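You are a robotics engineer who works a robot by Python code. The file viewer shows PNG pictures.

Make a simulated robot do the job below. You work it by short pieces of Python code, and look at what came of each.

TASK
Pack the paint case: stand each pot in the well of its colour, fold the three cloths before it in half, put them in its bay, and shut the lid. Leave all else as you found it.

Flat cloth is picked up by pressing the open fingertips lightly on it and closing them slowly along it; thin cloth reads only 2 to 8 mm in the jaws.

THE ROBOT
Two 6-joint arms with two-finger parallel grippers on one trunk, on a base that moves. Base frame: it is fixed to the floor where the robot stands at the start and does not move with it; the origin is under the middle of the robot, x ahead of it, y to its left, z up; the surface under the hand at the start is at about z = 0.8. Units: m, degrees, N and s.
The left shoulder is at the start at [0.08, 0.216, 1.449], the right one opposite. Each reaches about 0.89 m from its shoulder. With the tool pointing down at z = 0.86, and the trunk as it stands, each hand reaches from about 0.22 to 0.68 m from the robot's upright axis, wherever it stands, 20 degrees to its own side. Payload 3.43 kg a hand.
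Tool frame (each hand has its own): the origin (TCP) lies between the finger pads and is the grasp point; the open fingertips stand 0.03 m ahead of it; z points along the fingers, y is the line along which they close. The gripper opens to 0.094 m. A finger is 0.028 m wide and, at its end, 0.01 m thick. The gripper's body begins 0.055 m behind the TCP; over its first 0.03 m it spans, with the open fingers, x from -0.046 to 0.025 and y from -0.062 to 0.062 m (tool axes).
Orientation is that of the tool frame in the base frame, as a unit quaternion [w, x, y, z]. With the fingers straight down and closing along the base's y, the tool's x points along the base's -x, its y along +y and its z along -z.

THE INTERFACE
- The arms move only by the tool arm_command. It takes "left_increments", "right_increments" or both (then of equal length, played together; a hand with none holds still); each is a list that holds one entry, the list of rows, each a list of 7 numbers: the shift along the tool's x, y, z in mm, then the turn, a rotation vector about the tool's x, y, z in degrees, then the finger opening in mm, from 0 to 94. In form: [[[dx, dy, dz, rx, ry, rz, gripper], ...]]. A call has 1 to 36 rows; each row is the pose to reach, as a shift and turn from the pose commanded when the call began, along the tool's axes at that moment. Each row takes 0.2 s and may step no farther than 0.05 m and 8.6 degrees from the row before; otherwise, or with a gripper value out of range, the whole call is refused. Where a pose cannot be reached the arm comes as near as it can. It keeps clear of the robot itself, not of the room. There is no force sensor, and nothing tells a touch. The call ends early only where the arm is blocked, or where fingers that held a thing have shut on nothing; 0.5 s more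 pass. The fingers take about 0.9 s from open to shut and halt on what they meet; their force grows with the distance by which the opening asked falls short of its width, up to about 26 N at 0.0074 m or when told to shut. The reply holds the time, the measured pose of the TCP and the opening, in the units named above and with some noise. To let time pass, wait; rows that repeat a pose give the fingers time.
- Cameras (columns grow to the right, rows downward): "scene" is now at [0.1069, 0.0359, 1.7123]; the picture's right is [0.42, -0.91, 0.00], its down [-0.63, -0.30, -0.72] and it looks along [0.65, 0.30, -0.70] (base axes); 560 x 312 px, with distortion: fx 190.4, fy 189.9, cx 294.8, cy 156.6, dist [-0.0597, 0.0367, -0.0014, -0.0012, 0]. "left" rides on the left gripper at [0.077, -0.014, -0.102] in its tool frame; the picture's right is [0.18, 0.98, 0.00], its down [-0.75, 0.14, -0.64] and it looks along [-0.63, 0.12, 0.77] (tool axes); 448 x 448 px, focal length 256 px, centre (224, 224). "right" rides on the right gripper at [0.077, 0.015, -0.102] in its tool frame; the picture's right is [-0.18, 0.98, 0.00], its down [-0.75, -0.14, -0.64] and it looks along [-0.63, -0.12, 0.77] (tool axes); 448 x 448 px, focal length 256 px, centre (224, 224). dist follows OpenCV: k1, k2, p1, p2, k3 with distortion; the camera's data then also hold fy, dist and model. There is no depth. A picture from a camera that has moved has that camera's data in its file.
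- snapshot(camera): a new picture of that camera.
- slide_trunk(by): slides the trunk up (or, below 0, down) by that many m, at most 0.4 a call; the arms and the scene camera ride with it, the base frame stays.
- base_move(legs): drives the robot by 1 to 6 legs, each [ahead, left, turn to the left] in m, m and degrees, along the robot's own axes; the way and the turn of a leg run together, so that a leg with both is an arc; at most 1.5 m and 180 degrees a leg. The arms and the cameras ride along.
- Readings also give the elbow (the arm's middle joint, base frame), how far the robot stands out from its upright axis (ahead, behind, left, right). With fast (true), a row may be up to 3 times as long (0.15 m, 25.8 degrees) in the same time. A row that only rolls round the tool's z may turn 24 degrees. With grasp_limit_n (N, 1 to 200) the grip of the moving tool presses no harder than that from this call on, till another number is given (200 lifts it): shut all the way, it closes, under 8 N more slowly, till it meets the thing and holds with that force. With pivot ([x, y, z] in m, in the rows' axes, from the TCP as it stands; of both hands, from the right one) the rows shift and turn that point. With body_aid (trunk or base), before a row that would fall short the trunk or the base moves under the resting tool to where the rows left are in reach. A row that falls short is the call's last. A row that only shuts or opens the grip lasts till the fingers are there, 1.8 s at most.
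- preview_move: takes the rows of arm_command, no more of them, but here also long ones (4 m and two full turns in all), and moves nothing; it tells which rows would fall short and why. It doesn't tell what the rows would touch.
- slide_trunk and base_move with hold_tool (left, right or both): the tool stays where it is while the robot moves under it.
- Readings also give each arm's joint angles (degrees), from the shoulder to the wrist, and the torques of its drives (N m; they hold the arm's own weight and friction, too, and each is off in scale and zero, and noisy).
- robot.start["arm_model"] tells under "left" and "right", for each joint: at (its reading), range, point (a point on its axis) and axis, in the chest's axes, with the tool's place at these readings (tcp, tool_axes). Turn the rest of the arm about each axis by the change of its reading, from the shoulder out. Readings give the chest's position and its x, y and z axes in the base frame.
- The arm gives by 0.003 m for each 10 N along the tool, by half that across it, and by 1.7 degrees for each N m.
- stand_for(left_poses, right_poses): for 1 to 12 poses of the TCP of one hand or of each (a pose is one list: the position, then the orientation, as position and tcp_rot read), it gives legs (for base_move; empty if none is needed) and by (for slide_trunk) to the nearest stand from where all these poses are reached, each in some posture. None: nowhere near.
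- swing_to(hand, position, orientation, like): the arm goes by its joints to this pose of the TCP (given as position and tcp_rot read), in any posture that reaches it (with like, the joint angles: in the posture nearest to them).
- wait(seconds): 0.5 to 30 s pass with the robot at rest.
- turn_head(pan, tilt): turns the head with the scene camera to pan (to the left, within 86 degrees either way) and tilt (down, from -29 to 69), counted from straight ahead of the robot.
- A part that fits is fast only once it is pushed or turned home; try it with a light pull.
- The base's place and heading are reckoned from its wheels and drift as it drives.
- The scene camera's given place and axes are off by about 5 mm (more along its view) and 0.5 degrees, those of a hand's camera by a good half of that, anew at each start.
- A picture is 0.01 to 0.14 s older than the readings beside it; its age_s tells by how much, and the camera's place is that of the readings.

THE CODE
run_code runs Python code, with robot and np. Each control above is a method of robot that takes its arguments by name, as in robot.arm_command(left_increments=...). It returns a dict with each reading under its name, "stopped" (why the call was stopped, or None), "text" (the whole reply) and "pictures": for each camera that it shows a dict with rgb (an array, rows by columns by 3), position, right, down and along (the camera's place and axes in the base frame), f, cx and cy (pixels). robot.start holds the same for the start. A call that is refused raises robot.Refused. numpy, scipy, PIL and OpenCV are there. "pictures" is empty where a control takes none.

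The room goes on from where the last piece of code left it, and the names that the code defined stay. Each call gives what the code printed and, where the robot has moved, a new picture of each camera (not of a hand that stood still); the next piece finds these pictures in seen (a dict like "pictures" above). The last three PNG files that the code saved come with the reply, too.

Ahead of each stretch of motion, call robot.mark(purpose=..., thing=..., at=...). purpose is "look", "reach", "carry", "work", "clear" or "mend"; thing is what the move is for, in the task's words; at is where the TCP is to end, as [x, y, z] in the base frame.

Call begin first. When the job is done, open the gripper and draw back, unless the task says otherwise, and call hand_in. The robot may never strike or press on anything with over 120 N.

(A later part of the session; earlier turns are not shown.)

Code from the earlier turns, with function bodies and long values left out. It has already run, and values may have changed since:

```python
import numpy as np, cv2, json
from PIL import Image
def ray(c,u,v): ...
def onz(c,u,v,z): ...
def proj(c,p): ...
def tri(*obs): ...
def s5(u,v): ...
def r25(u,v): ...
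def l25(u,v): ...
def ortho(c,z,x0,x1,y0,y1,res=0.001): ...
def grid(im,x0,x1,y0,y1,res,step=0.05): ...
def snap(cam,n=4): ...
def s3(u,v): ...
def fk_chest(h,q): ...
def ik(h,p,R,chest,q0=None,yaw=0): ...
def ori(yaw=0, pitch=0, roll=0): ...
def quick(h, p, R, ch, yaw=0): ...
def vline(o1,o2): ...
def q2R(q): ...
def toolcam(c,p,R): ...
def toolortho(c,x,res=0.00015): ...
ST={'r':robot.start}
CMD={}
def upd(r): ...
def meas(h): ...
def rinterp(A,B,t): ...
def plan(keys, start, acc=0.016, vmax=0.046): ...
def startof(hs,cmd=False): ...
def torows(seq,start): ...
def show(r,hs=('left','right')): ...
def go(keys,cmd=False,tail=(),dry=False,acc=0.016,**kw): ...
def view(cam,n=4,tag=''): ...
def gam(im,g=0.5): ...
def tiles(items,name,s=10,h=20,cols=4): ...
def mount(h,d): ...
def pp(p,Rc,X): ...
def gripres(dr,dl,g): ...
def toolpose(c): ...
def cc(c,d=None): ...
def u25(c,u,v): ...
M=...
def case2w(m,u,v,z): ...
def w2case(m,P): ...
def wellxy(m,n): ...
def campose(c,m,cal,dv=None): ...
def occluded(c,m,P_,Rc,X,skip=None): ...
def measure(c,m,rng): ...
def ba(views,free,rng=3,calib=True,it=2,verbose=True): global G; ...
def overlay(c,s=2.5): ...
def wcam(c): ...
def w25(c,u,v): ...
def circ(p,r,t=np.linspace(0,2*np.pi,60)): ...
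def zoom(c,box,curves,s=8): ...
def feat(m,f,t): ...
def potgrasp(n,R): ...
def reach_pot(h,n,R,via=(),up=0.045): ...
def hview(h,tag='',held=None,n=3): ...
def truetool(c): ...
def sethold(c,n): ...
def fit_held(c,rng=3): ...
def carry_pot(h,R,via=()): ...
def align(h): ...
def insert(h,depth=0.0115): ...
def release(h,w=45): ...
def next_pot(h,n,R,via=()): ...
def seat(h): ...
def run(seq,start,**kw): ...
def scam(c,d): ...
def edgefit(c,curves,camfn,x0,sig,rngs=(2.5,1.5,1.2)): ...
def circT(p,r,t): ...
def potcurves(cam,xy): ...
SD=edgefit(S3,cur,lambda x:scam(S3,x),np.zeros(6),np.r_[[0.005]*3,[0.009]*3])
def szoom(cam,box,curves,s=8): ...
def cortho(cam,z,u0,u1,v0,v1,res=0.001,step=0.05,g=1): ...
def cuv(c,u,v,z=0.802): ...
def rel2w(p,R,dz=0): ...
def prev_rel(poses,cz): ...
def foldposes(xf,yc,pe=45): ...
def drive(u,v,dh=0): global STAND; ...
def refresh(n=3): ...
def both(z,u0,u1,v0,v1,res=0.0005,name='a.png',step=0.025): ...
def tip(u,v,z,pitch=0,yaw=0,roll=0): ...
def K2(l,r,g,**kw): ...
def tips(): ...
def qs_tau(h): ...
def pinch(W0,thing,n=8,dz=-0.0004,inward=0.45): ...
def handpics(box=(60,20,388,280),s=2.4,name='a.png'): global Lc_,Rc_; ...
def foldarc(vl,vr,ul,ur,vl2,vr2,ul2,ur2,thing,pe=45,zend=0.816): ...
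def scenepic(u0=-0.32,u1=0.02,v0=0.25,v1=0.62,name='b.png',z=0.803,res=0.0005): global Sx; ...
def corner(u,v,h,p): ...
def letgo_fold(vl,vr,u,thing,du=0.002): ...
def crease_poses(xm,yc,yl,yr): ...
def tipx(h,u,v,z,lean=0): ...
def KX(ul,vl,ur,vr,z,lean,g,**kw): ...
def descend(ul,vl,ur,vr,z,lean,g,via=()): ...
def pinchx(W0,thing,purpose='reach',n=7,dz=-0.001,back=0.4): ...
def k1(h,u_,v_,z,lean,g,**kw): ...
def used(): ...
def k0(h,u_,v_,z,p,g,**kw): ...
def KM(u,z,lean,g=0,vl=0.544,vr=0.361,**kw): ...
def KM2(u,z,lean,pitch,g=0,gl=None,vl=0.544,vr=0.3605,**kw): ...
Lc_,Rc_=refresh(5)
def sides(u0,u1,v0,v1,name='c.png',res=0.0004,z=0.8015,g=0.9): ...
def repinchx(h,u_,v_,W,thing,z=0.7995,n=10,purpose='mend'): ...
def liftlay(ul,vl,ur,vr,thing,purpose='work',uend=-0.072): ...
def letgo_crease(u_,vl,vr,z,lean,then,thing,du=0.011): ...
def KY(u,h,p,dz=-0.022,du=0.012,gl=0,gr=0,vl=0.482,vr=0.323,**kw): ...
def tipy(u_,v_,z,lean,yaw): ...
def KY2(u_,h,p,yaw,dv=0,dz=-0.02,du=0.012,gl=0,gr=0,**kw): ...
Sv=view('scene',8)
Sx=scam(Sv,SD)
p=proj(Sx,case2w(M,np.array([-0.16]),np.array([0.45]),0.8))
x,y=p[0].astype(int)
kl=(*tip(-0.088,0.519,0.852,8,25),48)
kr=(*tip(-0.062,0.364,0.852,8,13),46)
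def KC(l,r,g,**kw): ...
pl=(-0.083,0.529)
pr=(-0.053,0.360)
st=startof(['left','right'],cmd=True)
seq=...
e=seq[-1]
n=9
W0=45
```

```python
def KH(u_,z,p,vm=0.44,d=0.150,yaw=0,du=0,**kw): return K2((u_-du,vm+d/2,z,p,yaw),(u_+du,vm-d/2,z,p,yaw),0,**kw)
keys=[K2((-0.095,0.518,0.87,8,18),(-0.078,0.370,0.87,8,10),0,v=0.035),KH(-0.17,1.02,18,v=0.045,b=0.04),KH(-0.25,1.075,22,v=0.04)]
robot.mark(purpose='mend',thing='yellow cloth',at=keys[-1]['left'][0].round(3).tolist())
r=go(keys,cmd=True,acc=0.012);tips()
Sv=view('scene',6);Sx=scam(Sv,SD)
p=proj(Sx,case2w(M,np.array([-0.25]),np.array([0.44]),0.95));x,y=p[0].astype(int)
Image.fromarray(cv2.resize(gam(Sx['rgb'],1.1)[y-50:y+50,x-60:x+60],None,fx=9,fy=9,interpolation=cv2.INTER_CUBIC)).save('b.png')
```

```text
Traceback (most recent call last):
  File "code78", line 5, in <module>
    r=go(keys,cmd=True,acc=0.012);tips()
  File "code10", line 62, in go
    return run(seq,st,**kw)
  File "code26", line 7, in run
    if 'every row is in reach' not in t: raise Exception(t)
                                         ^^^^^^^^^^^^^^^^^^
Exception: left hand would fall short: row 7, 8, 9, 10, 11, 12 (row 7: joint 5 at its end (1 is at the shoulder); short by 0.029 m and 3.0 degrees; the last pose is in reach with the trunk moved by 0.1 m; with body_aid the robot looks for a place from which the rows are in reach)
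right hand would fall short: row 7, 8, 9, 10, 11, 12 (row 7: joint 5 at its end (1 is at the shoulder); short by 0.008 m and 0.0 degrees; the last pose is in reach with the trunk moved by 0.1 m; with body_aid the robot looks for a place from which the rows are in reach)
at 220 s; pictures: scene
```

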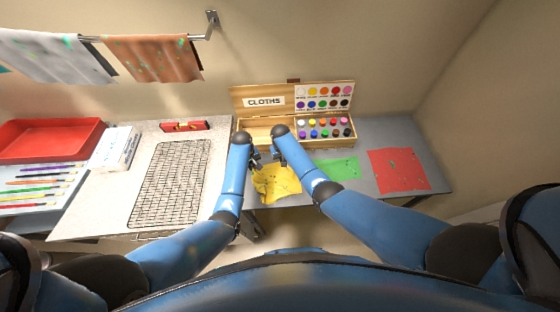

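```python
for pa,pb in ((28,38),(33,45),(38,52)):
    keys=[K2((-0.095,0.518,0.87,12,18),(-0.078,0.370,0.87,12,10),0,v=0.035),KH(-0.16,1.00,pa,v=0.045,b=0.04),KH(-0.225,1.06,pb,v=0.04)]
    st=startof(['left','right'],cmd=True);seq=plan(keys,st,acc=0.012)
    t=robot.preview_move(**torows(seq[:36],st))['text'];print(pa,pb,len(seq),t[:200])
    if 'every row' in t: break
robot.mark(purpose='mend',thing='yellow cloth',at=keys[-1]['left'][0].round(3).tolist())
r=run(seq,st);tips()
def zoomscene(u_,v_,z,w=60,h=50,s=9,name='b.png',g=1.1):
    global Sx
    Sx=scam(view('scene',6),SD)
    p=proj(Sx,case2w(M,np.array([u_]),np.array([v_]),z));x,y=p[0].astype(int)
    Image.fromarray(cv2.resize(gam(Sx['rgb'],g)[max(0,y-h):y+h,max(0,x-w):x+w],None,fx=s,fy=s,interpolation=cv2.INTER_CUBIC)).save(name)
zoomscene(-0.22,0.44,0.95)
```

```text
28 38 11 left hand would fall short: row 9, 10, 11 (row 9: joint 3 at its end (1 is at the shoulder); short by 0.007 m and 1.0 degrees; the last pose is in reach with the trunk moved by 0.1 m; with body_aid th
33 45 11 left hand would fall short: row 9, 10, 11 (row 9: joint 3 at its end (1 is at the shoulder); short by 0.014 m and 2.0 degrees; the last pose is in reach with the trunk moved by 0.1 m; with body_aid th
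38 52 12 left hand would fall short: row 10, 11, 12 (row 10: joint 3 at its end (1 is at the shoulder); short by 0.02 m and 3.0 degrees; the last pose is in reach with the trunk moved by 0.1 m; with body_aid t
Traceback (most recent call last):
  File "code79", line 8, in <module>
    r=run(seq,st);tips()
  File "code26", line 7, in run
    if 'every row is in reach' not in t: raise Exception(t)
                                         ^^^^^^^^^^^^^^^^^^
Exception: left hand would fall short: row 10, 11, 12 (row 10: joint 3 at its end (1 is at the shoulder); short by 0.02 m and 3.0 degrees; the last pose is in reach with the trunk moved by 0.1 m; with body_aid the robot looks for a place from which the rows are in reach)
at 220 s; pictures: scene
```

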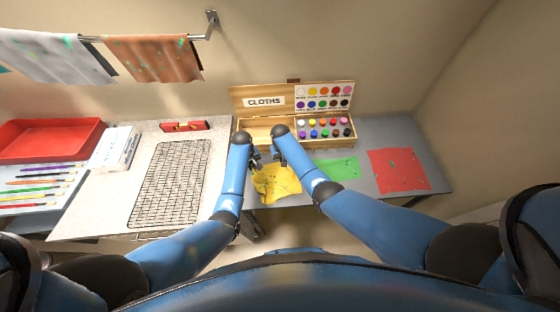

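```python
ok=False
for ue,pa,pb in ((-0.18,26,36),(-0.16,26,36),(-0.14,26,36),(-0.12,28,40)):
    keys=[K2((-0.092,0.518,0.87,12,18),(-0.075,0.370,0.87,12,10),0,v=0.035),KH(ue+0.03,1.00,pa,v=0.045,b=0.04),KH(ue,1.058,pb,v=0.04)]
    st=startof(['left','right'],cmd=True);seq=plan(keys,st,acc=0.012)
    t=robot.preview_move(**torows(seq[:36],st))['text'];print(ue,pa,pb,len(seq),t[:200])
    if 'every row' in t: ok=True;break
def zoomscene(u_,v_,z,w=60,h=50,s=9,name='b.png',g=1.1):
    global Sx
    Sx=scam(view('scene',6),SD)
    p=proj(Sx,case2w(M,np.array([u_]),np.array([v_]),z));x,y=p[0].astype(int)
    Image.fromarray(cv2.resize(gam(Sx['rgb'],g)[max(0,y-h):y+h,max(0,x-w):x+w],None,fx=s,fy=s,interpolation=cv2.INTER_CUBIC)).save(name)
if ok:
    robot.mark(purpose='mend',thing='yellow cloth',at=keys[-1]['left'][0].round(3).tolist())
    r=run(seq,st);tips()
    zoomscene(ue,0.44,0.95)
```

```text
-0.18 26 36 10 every row is in reach
t 222.3 stopped None chest [0.0529, 0.4052, 1.3685]
  left [0.5039, 0.5279, 1.0824] yaw/pitch/roll [-4.6 35.6 -0.8] w 0.004 q [-12.4, 0.0, 0.0, 146.1, -7.2, -110.9, 7.9]
  right [0.4908, 0.3834, 1.0823] yaw/pitch/roll [-5.  36.   0.5] w 0.0021 q [-44.0, 11.2, 0.0, 131.0, -25.6, -112.1, 27.7]
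left tip uvz [-0.1798  0.5119  1.058 ] w 0.004 tq [3.26, 6.24, -0.48, 5.38, -1.66, 0.42, -0.07]
right tip uvz [-0.1808  0.3674  1.058 ] w 0.0021 tq [4.05, 8.55, -0.65, 6.78, -1.58, 0.04, 0.14]
at 226 s; pictures: scene, right, left, b.png
```

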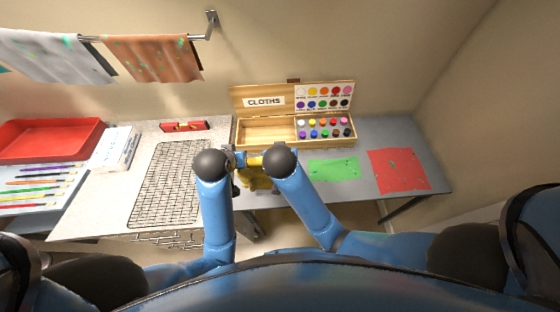

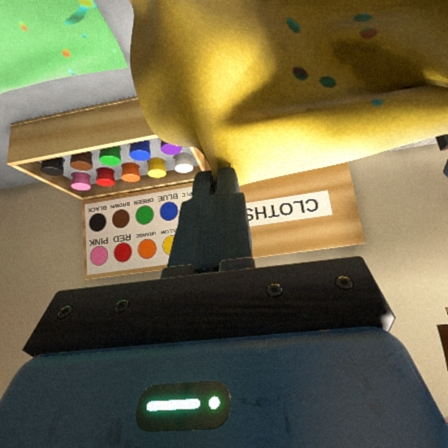

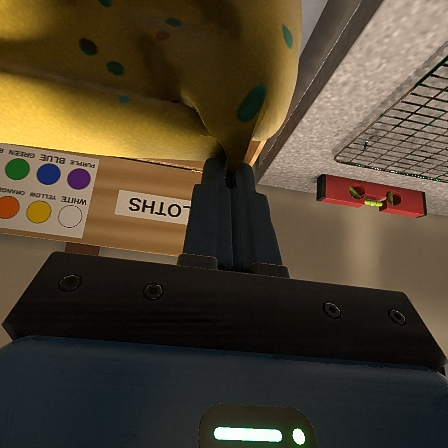

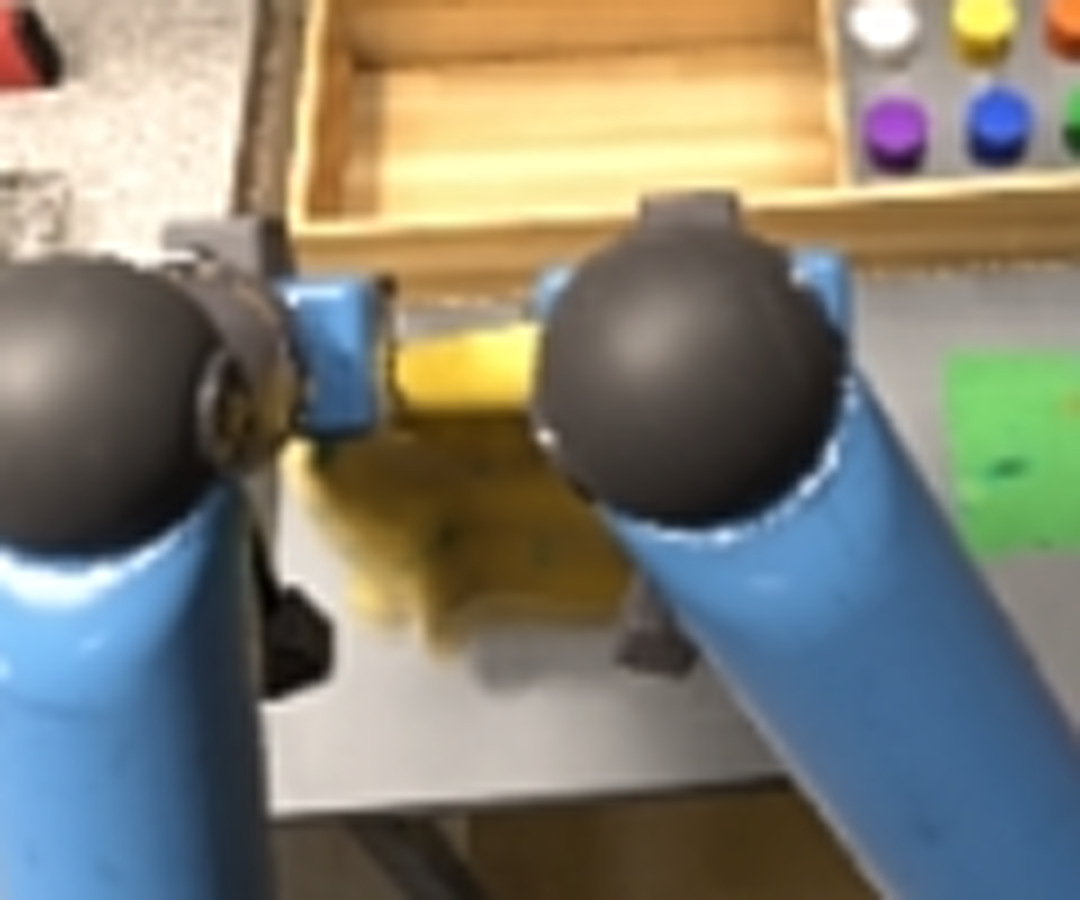

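```python
robot.mark(purpose='mend',thing='yellow cloth',at=tip(-0.27,0.515,1.05,15)[0].round(3).tolist())
r=upd(robot.slide_trunk(by=0.13));CMD.clear();show(r)
ok=False
for ue,pb in ((-0.27,10),(-0.27,15),(-0.26,20),(-0.24,20)):
    keys=[KH(ue,1.05,pb,d=0.152,v=0.04)]
    st=startof(['left','right']);seq=plan(keys,st,acc=0.012)
    t=robot.preview_move(**torows(seq[:36],st))['text'];print(ue,pb,len(seq),t[:200])
    if 'every row' in t: ok=True;break
if ok:
    r=run(seq,st);tips()
    zoomscene(ue,0.44,0.95)
    handpics(box=(0,0,448,260),s=2.0)
```

```text
t 227.8 stopped None chest [0.0528, 0.4052, 1.4983]
  left [0.5034, 0.5284, 1.2119] yaw/pitch/roll [-4.6 35.6 -0.8] w 0.0041 q [-12.3, -0.1, 0.0, 146.1, -7.1, -110.9, 7.9]
  right [0.4905, 0.3837, 1.2119] yaw/pitch/roll [-5.  36.   0.5] w 0.0021 q [-44.0, 11.1, 0.0, 131.0, -25.6, -112.0, 27.7]
-0.27 10 7 right hand would fall short: row 5, 6, 7 (row 5: joint 5 at its end (1 is at the shoulder); short by 0.018 m and 4.0 degrees; no clear posture reaches the last pose from here; it does with the base 0.
-0.27 15 7 every row is in reach
t 230.0 stopped None chest [0.0529, 0.4051, 1.4983]
  left [0.425, 0.5354, 1.0793] yaw/pitch/roll [-4.2 15.6 -0.7] w 0.0022 q [-13.1, -15.0, 0.0, 137.3, -3.2, -106.9, 12.3]
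  right [0.4126, 0.3883, 1.0812] yaw/pitch/roll [-4.9 15.5  1.1] w 0.0022 q [-45.1, -0.6, 0.0, 123.9, -10.8, -111.1, 40.0]
left tip uvz [-0.2684  0.513   1.0504] w 0.0022 tq [6.29, 1.45, -0.42, 6.07, -4.11, -0.74, -0.25]
right tip uvz [-0.2688  0.3663  1.0523] w 0.0022 tq [7.2, 0.8, -0.7, 6.84, -3.14, -2.44, -0.05]
at 231 s; pictures: scene, right, left, b.png, a.png
```

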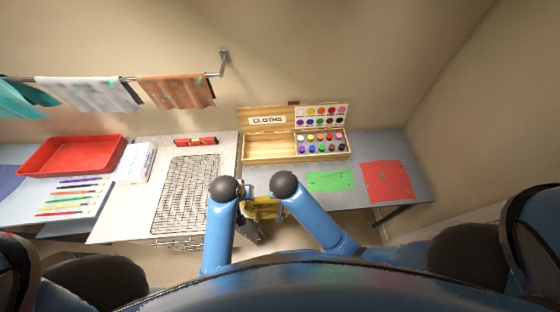

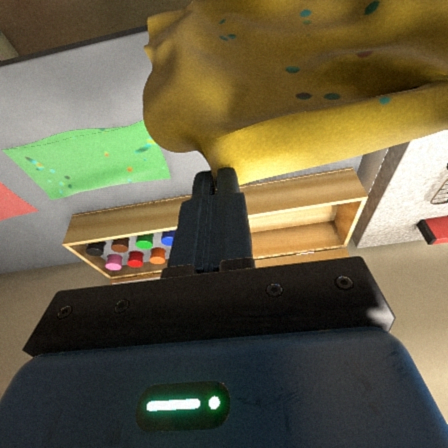

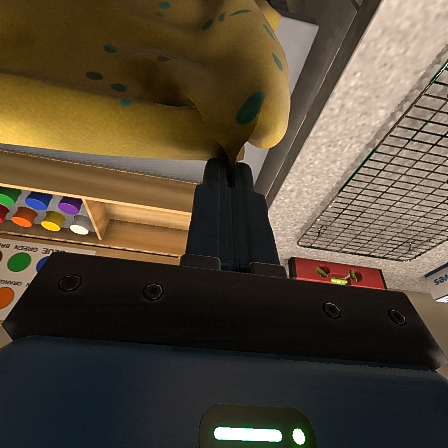

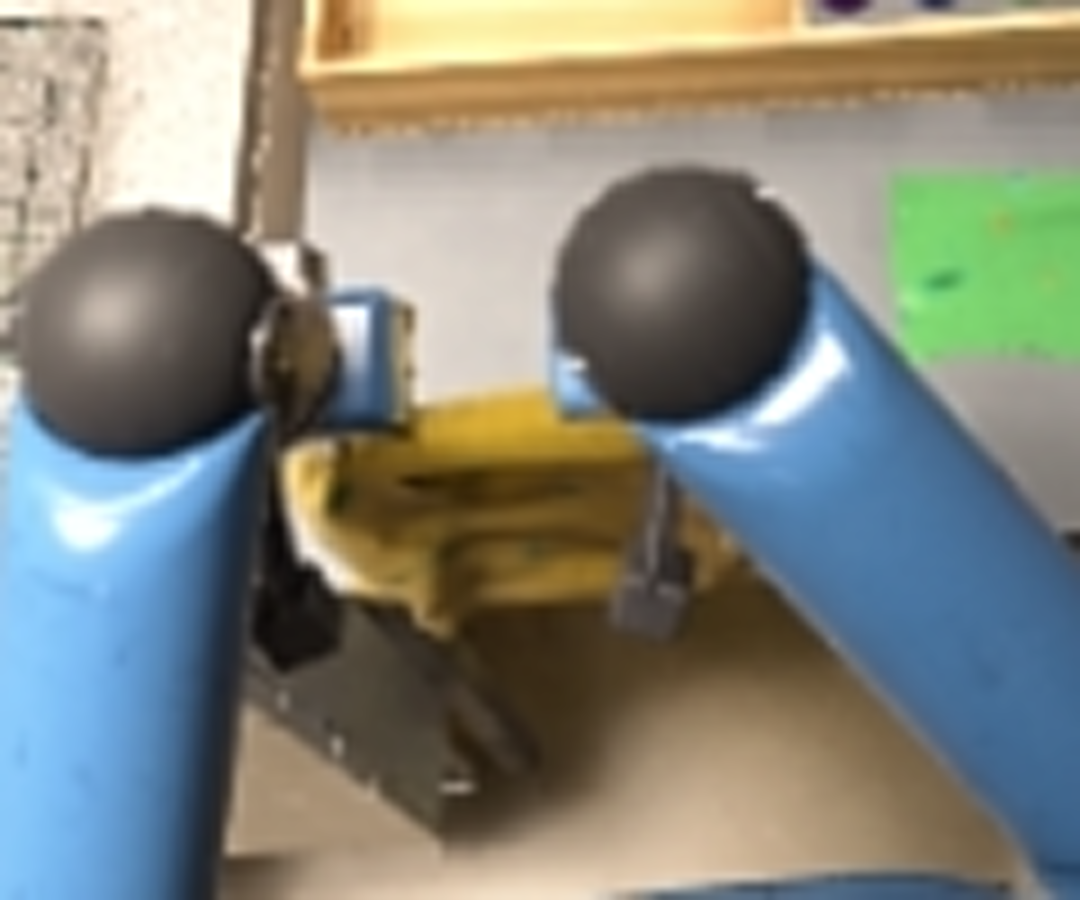

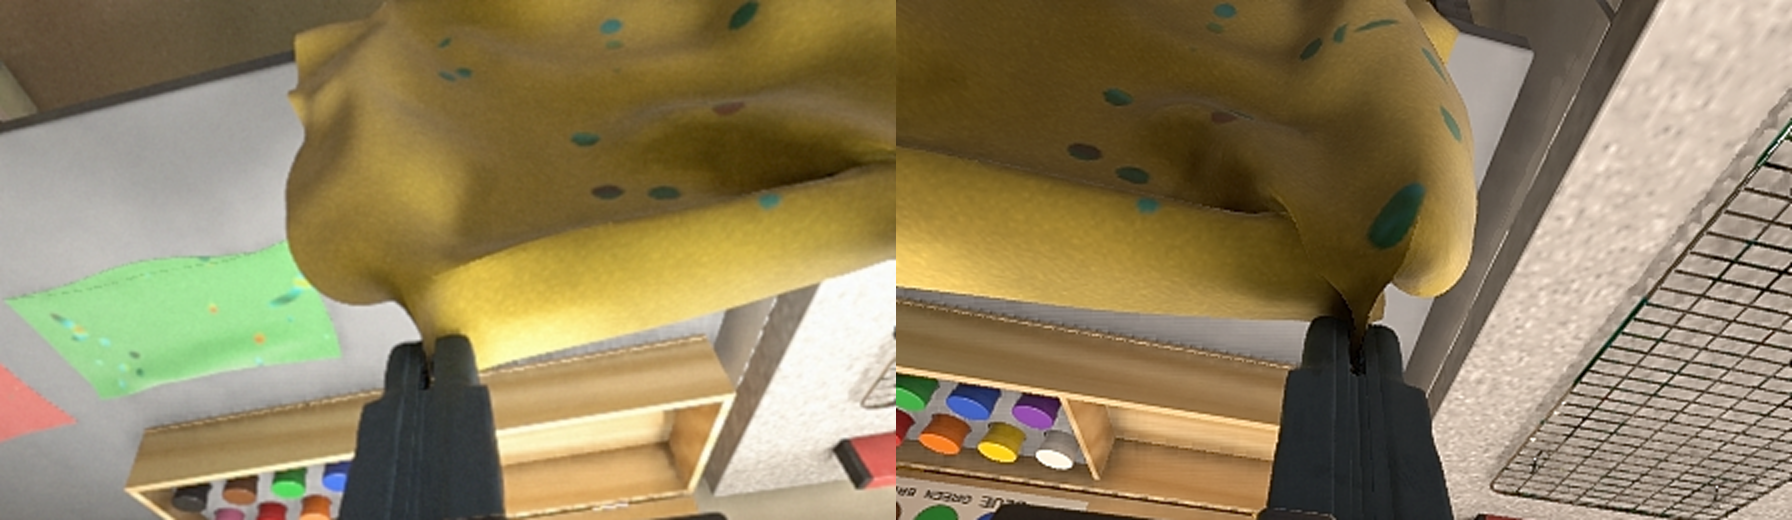

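```python
robot.mark(purpose='mend',thing='yellow cloth',at=tip(-0.045,0.505,0.80,3)[0].round(3).tolist())
vm=0.432
keys=[KH(-0.24,1.032,15,vm=0.436,d=0.139,v=0.02),KH(-0.175,0.975,13,vm=vm,d=0.139,v=0.025),KH(-0.125,0.915,11,vm=vm,d=0.139,v=0.025)]
r=go(keys,cmd=True,acc=0.011);tips()
r=upd(robot.slide_trunk(by=-0.13,hold_tool='both'));CMD.clear();show(r);tips()
zoomscene(-0.2,0.44,0.85)
handpics(box=(0,0,448,260),s=2.0)
```

```text
t 233.4 stopped None chest [0.0529, 0.4052, 1.4983]
  left [0.5712, 0.5141, 0.945] yaw/pitch/roll [-4.2 11.5 -0.1] w 0.0022 q [-9.2, 5.5, 0.0, 92.0, -1.9, -86.2, 9.8]
  right [0.5581, 0.3707, 0.946] yaw/pitch/roll [-4.8 11.4  0.4] w 0.0021 q [-30.1, 14.4, 0.0, 80.5, -5.3, -84.8, 29.9]
left tip uvz [-0.123   0.5041  0.9156] w 0.0022 tq [4.94, 10.38, -0.52, 6.5, -1.95, 0.02, -0.13]
right tip uvz [-0.1244  0.3603  0.9166] w 0.0021 tq [5.26, 9.13, -0.64, 7.72, -1.66, -0.45, 0.15]
t 236.3 stopped None chest [0.0531, 0.4051, 1.3688]
  left [0.5715, 0.5139, 0.9456] yaw/pitch/roll [-4.2 11.5 -0.1] w 0.0022 q [-9.2, 9.9, 0.0, 110.5, -2.0, -109.0, 9.0]
  right [0.5585, 0.3705, 0.9462] yaw/pitch/roll [-4.9 10.9  0.2] w 0.0021 q [-30.0, 18.2, 0.0, 98.9, -5.5, -107.4, 27.7]
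left tip uvz [-0.1227  0.5039  0.9162] w 0.0022 tq [4.61, 10.96, -0.46, 6.02, -1.94, 0.05, -0.08]
right tip uvz [-0.1242  0.3601  0.9167] w 0.0021 tq [5.31, 11.28, -0.96, 7.15, -1.66, -0.44, 0.06]
at 236 s; pictures: scene, right, left, b.png, a.png
```

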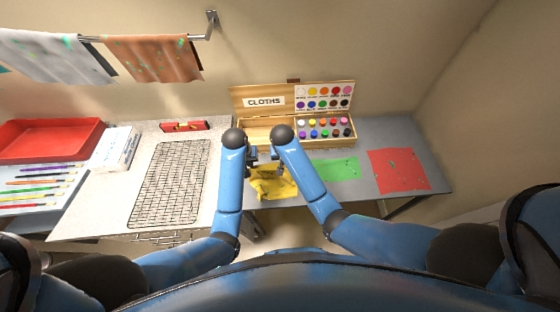

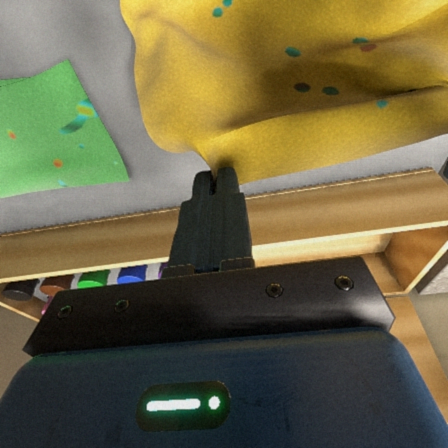

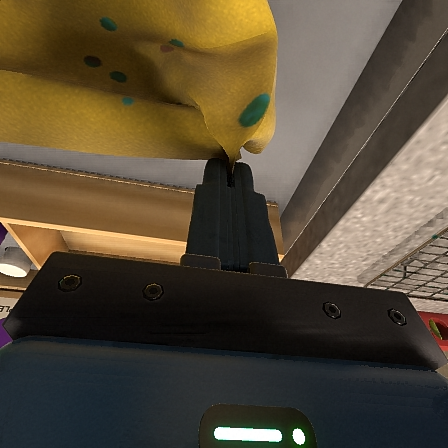

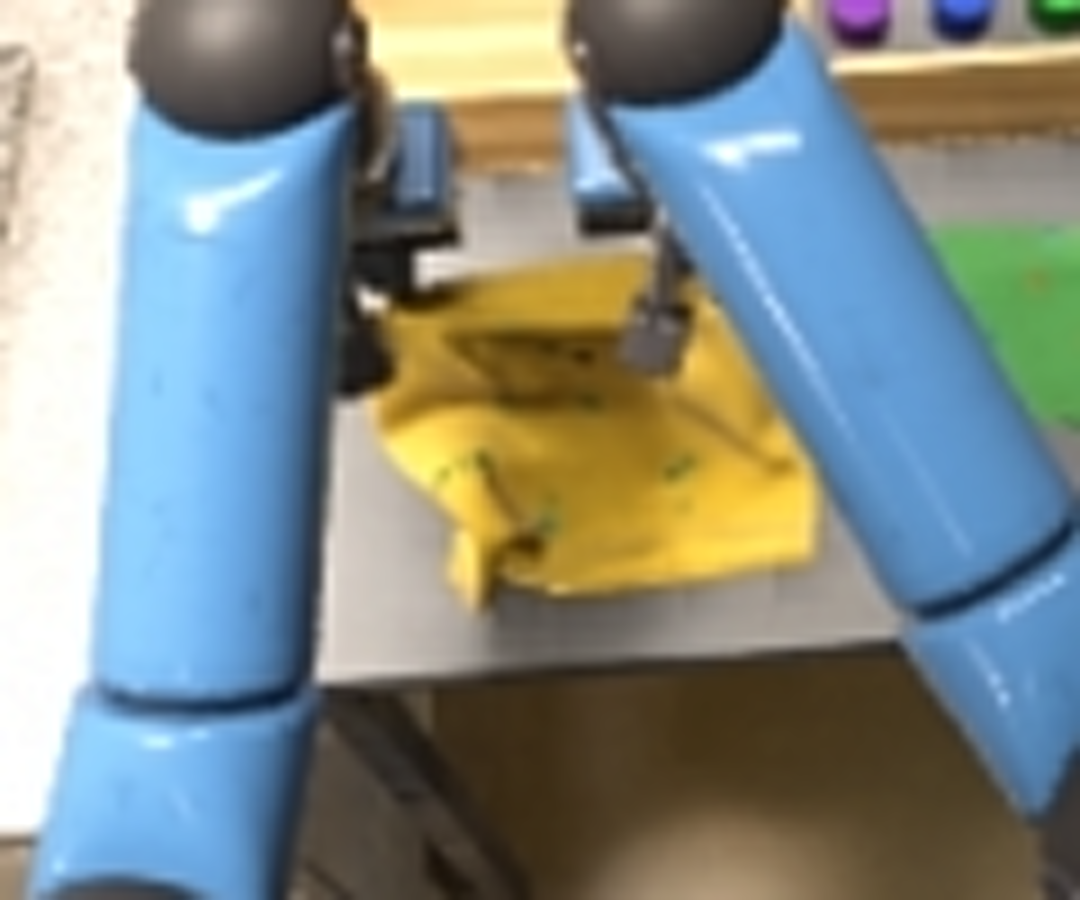

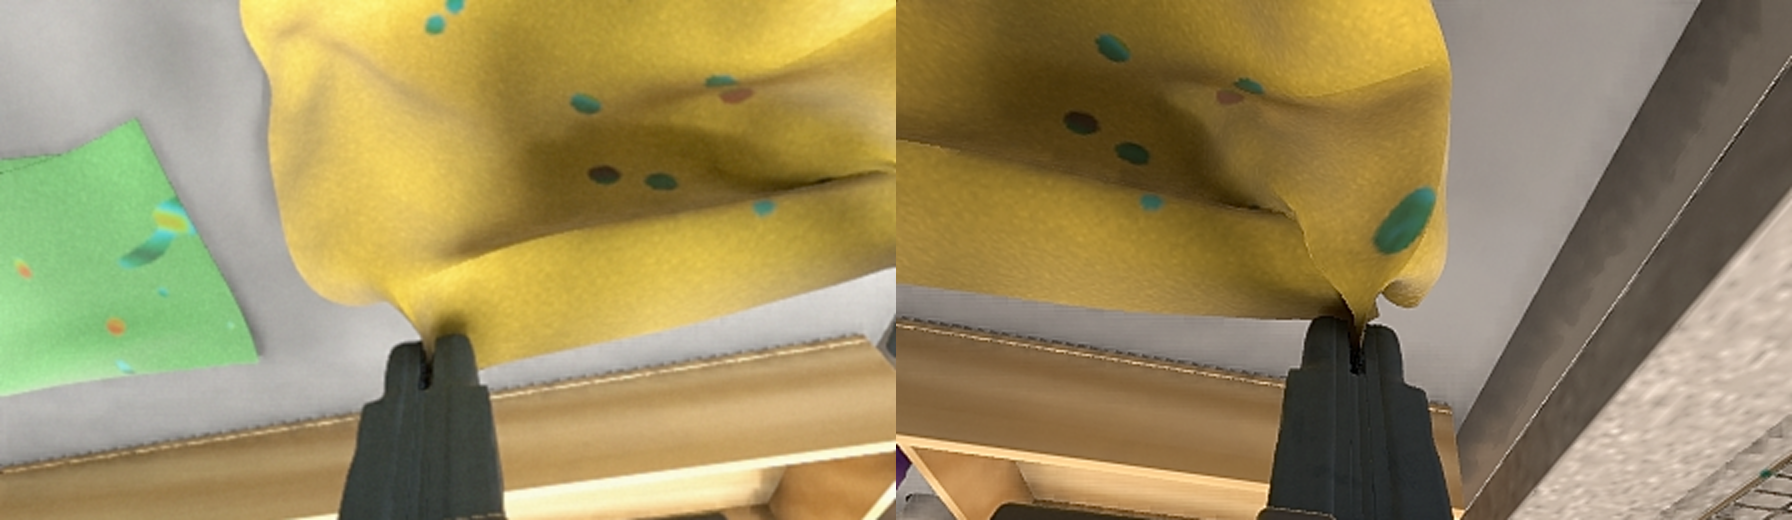

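```python
robot.mark(purpose='mend',thing='yellow cloth',at=tip(-0.048,0.50,0.80,3)[0].round(3).tolist())
st=startof(['left','right'])
keys=[KH(-0.075,0.85,7,vm=vm,d=0.139,v=0.025),KH(-0.050,0.812,4,vm=vm,d=0.139,v=0.015,b=0.006),KH(-0.048,0.8005,3,vm=vm,d=0.139,v=0.005)]
seq=plan(keys,st,acc=0.011);e=seq[-1];seq.append(e);n=7;W1=46
for i in range(1,n+1):
    g=W1*i/n;s=g*0.5/1000
    seq.append({h:(e[h][0]+sg*s*e[h][1][:,1]*1.0,e[h][1],g) for h,sg in(('left',1),('right',-1))})
seq.append(seq[-1]);e=seq[-1]
print(e['left'][1][:,1])
r=run(seq,st);tips()
zoomscene(-0.17,0.44,0.82)
handpics(box=(0,0,448,260),s=2.0)
```

```text
[ 0.0821  0.9966 -0.    ]
t 240.1 stopped None chest [0.0519, 0.4049, 1.3689]
  left [0.6523, 0.5312, 0.832] yaw/pitch/roll [-4.8  2.8  0.6] w 0.0463 q [-4.6, 23.6, 0.0, 70.3, -0.8, -91.1, 4.7]
  right [0.6367, 0.341, 0.8316] yaw/pitch/roll [-4.9  3.2 -0.1] w 0.0464 q [-22.2, 31.2, 0.0, 57.9, -1.3, -86.2, 22.2]
left tip uvz [-0.0481  0.5281  0.802 ] w 0.0463 tq [2.74, 14.34, -0.43, 4.99, -0.76, 0.16, 0.0]
right tip uvz [-0.0479  0.3369  0.8016] w 0.0464 tq [3.02, 13.35, -0.63, 6.38, -0.4, -0.01, 0.15]
at 240 s; pictures: scene, right, left, b.png, a.png
```

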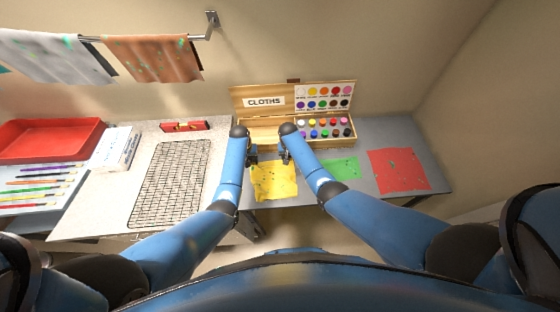

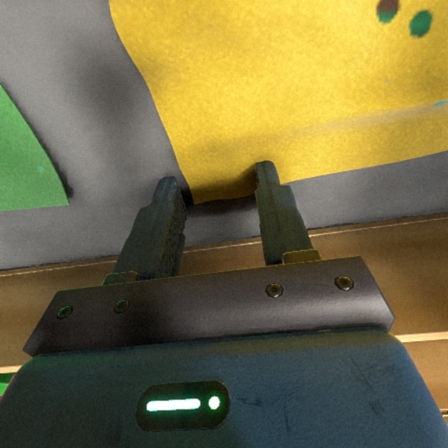

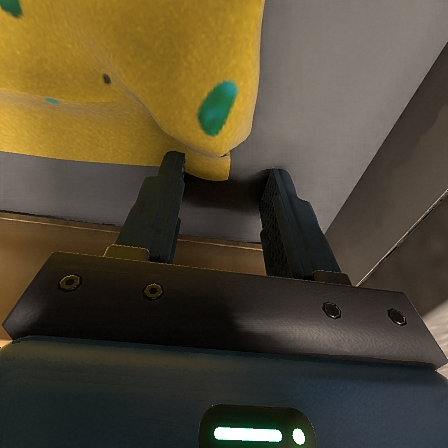

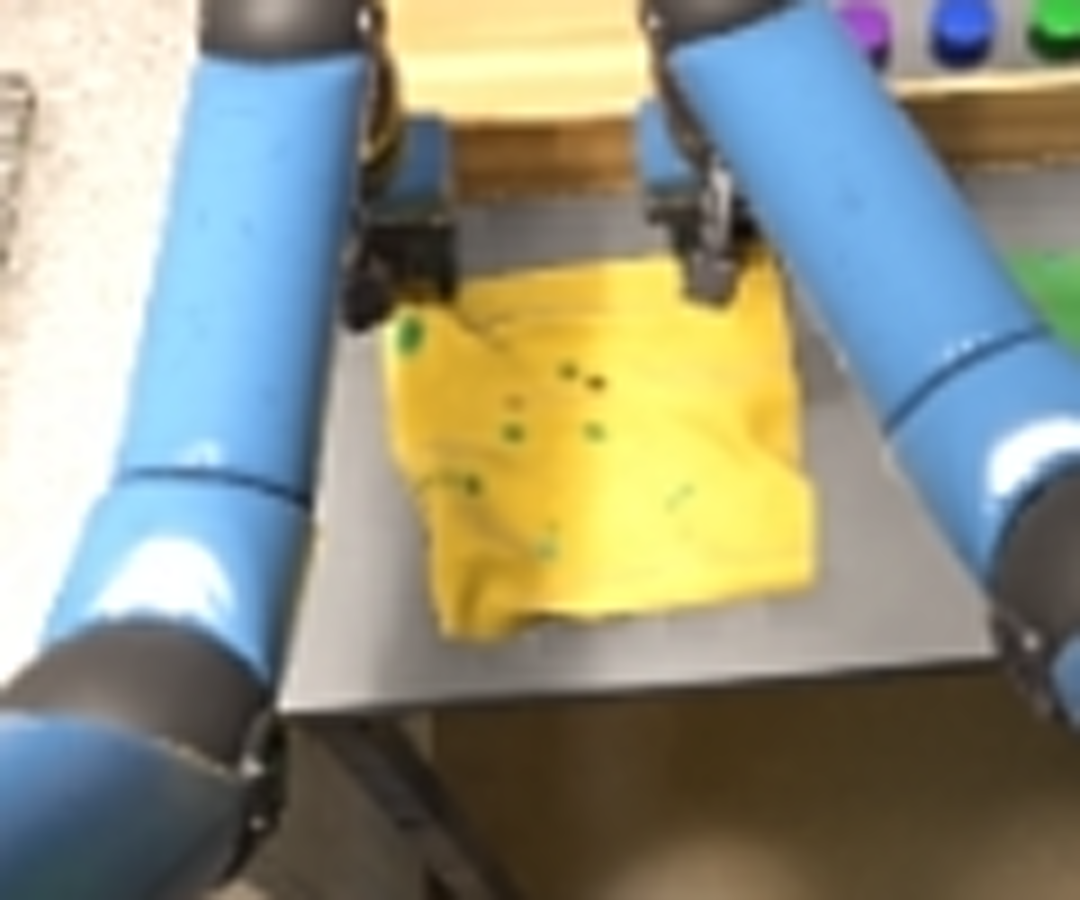

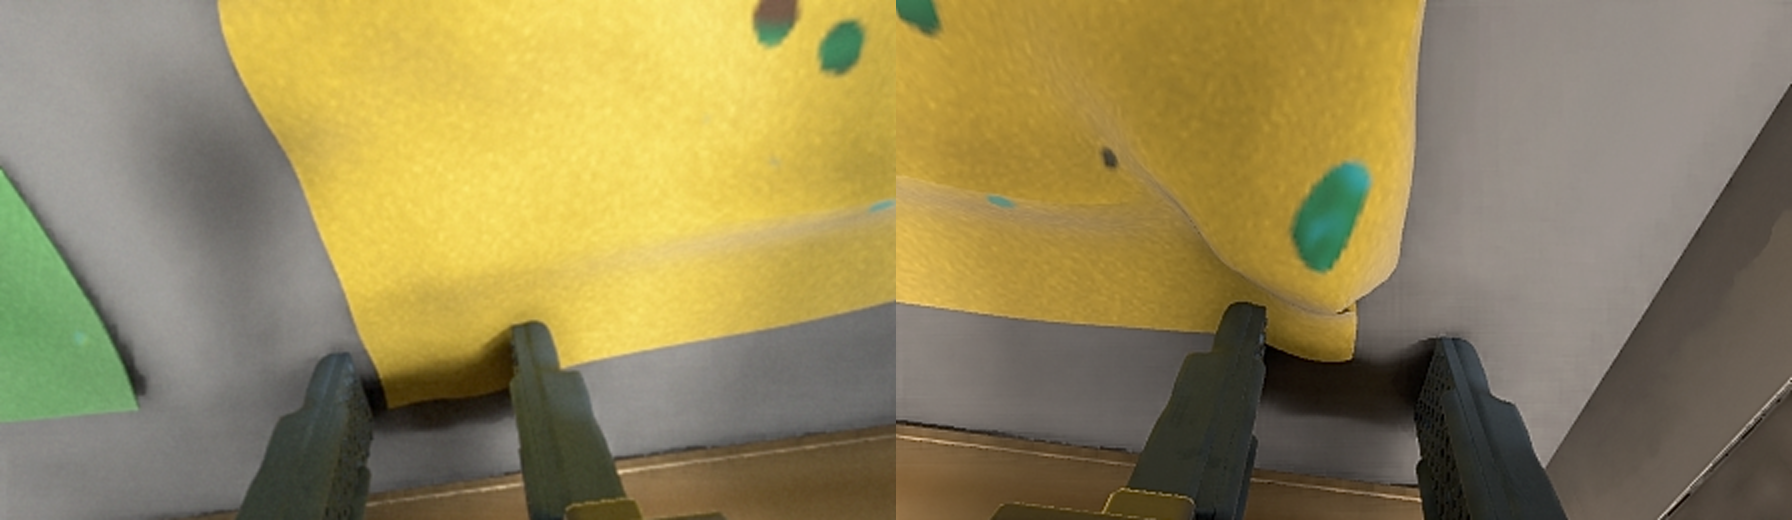

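```python
kl=(*tip(-0.245,0.525,0.862,28,-40),40);kr=(*tipx('right',-0.165,0.315,0.862,8),48)
robot.mark(purpose='mend',thing='yellow cloth',at=kl[0].round(3).tolist())
keys=[K2((-0.05,0.53,0.85,5,0),(-0.05,0.335,0.85,5,0),46,v=0.025,b=0.02),dict(left=kl,right=kr)]
r=go(keys,cmd=True);tips()
zoomscene(-0.17,0.44,0.82)
handpics(box=(0,0,448,300),s=2.0)
Image.fromarray(np.hstack([cortho(cc(Lc_),0.803,-0.30,0.0,0.36,0.62,0.0004,0.02,0.9),cortho(cc(Rc_),0.803,-0.30,0.0,0.27,0.53,0.0004,0.02,0.9)])).save('c.png')
```

```text
t 243.8 stopped None chest [0.0531, 0.4052, 1.3688]
  left [0.4479, 0.5585, 0.8887] yaw/pitch/roll [-45.   27.3   0.3] w 0.0396 q [7.7, -19.4, 0.0, 126.2, 19.6, -87.5, -45.2]
  right [0.516, 0.326, 0.8907] yaw/pitch/roll [85.5 -0.6 -8.1] w 0.0489 q [-26.4, 8.6, 0.0, 102.1, -4.2, -103.7, -65.3]
left tip uvz [-0.245   0.5295  0.862 ] w 0.0396 tq [1.0, 2.57, -0.45, 7.29, 0.39, 0.43, 0.08]
right tip uvz [-0.1644  0.3118  0.861 ] w 0.0489 tq [2.28, 9.75, -0.83, 8.38, 0.15, 0.32, 0.25]
at 244 s; pictures: scene, right, left, b.png, a.png, c.png
```

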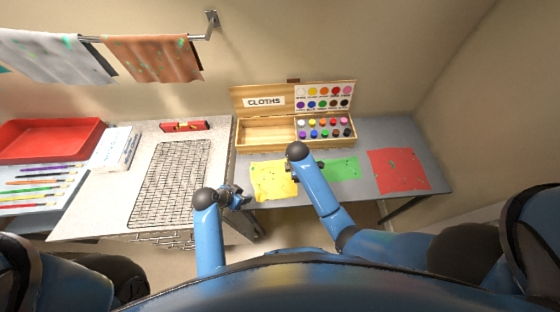

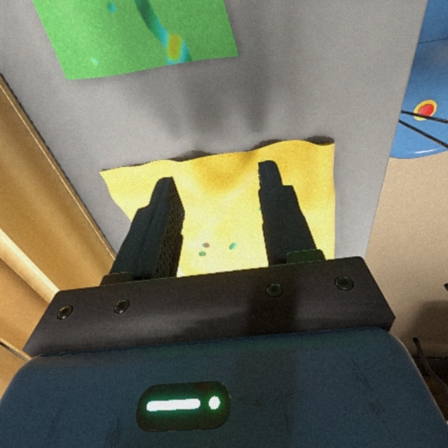

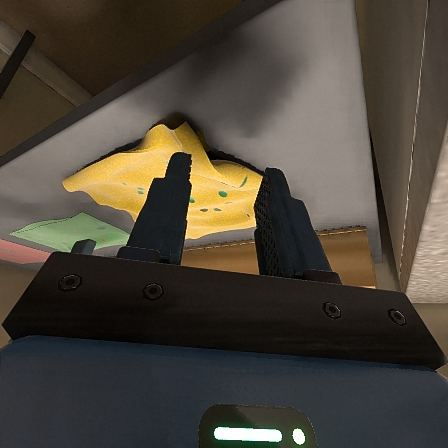

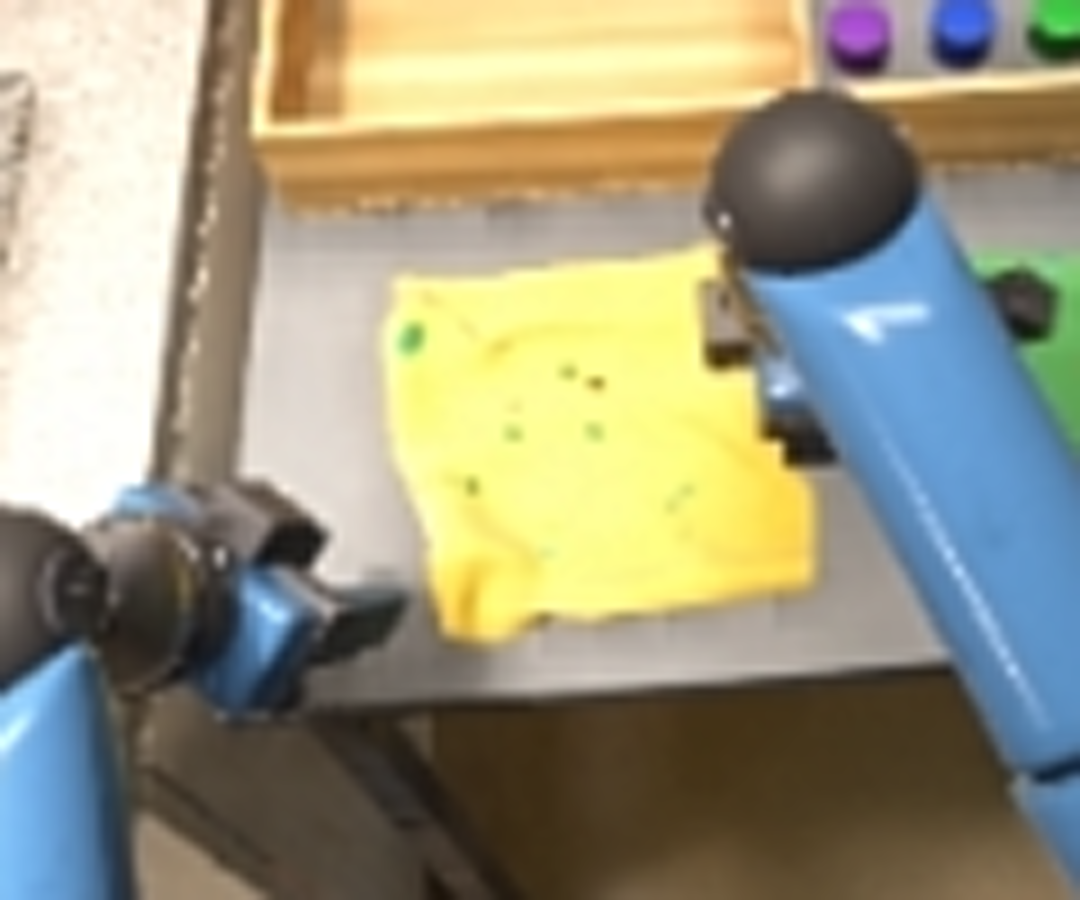

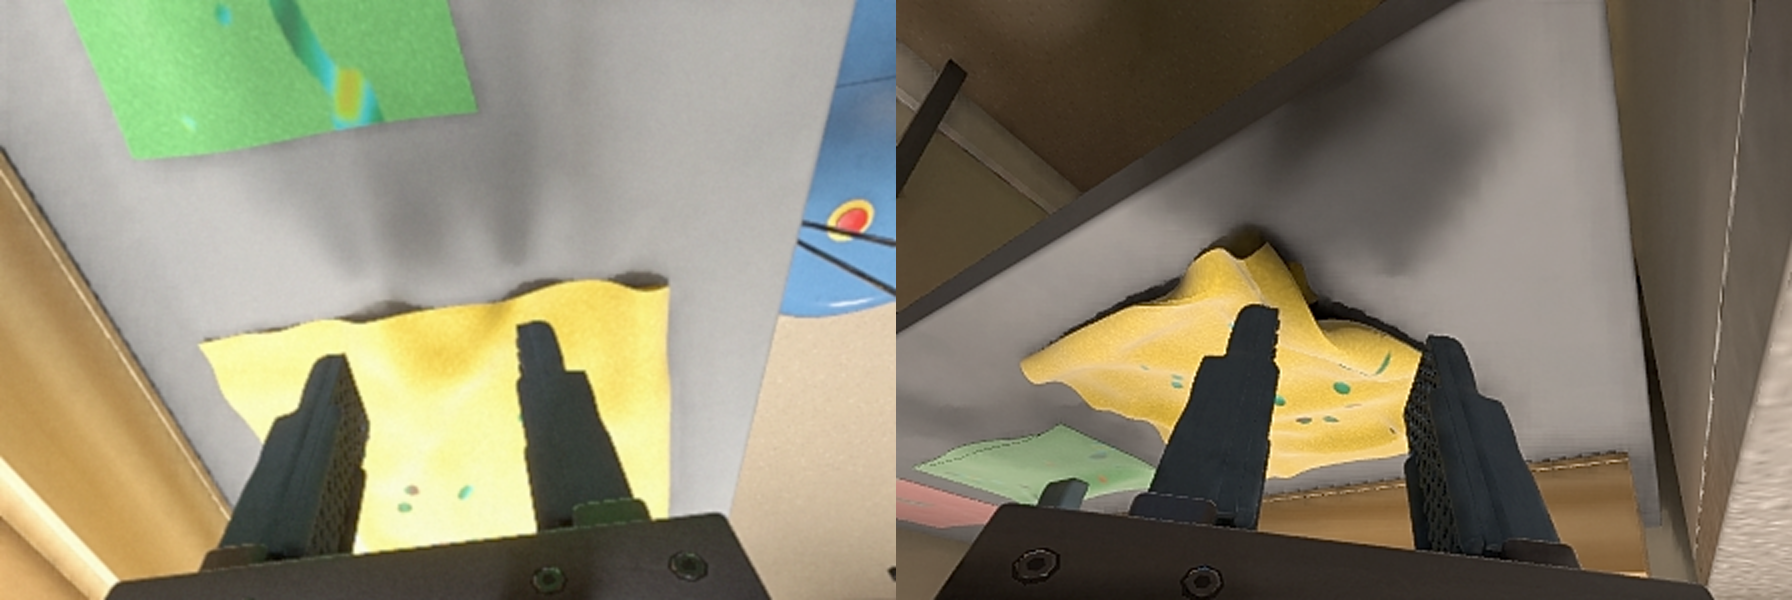

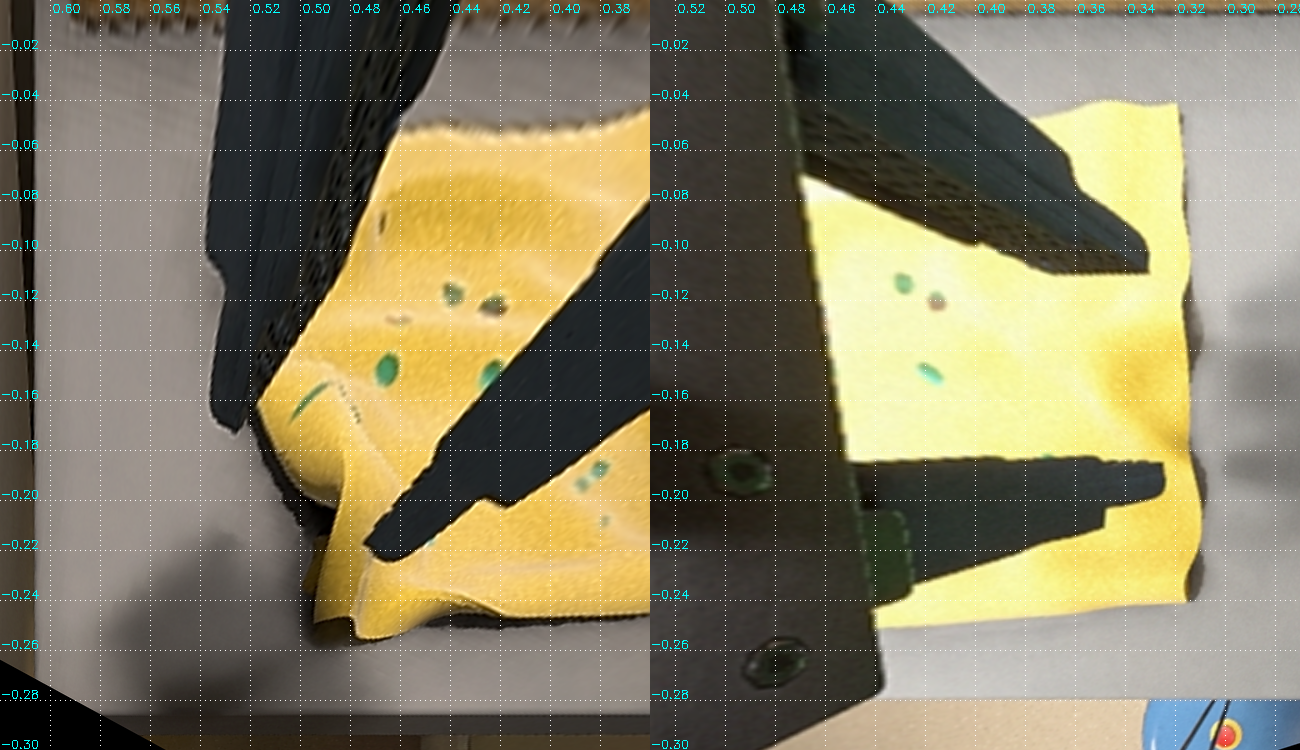

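```python
L=hview('left','',n=8)
im=cv2.rotate(gam(L['rgb'],0.5)[100:240,110:290],cv2.ROTATE_180)
Image.fromarray(cv2.resize(im,None,fx=8,fy=8,interpolation=cv2.INTER_CUBIC)).save('a.png')
used()
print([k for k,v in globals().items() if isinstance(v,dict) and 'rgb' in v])
```

```text
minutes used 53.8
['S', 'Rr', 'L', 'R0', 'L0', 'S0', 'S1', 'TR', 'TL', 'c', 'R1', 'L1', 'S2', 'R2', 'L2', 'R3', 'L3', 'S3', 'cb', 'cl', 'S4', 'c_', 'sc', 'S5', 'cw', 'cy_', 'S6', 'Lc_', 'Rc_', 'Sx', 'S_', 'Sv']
at 244 s; pictures: a.png
```

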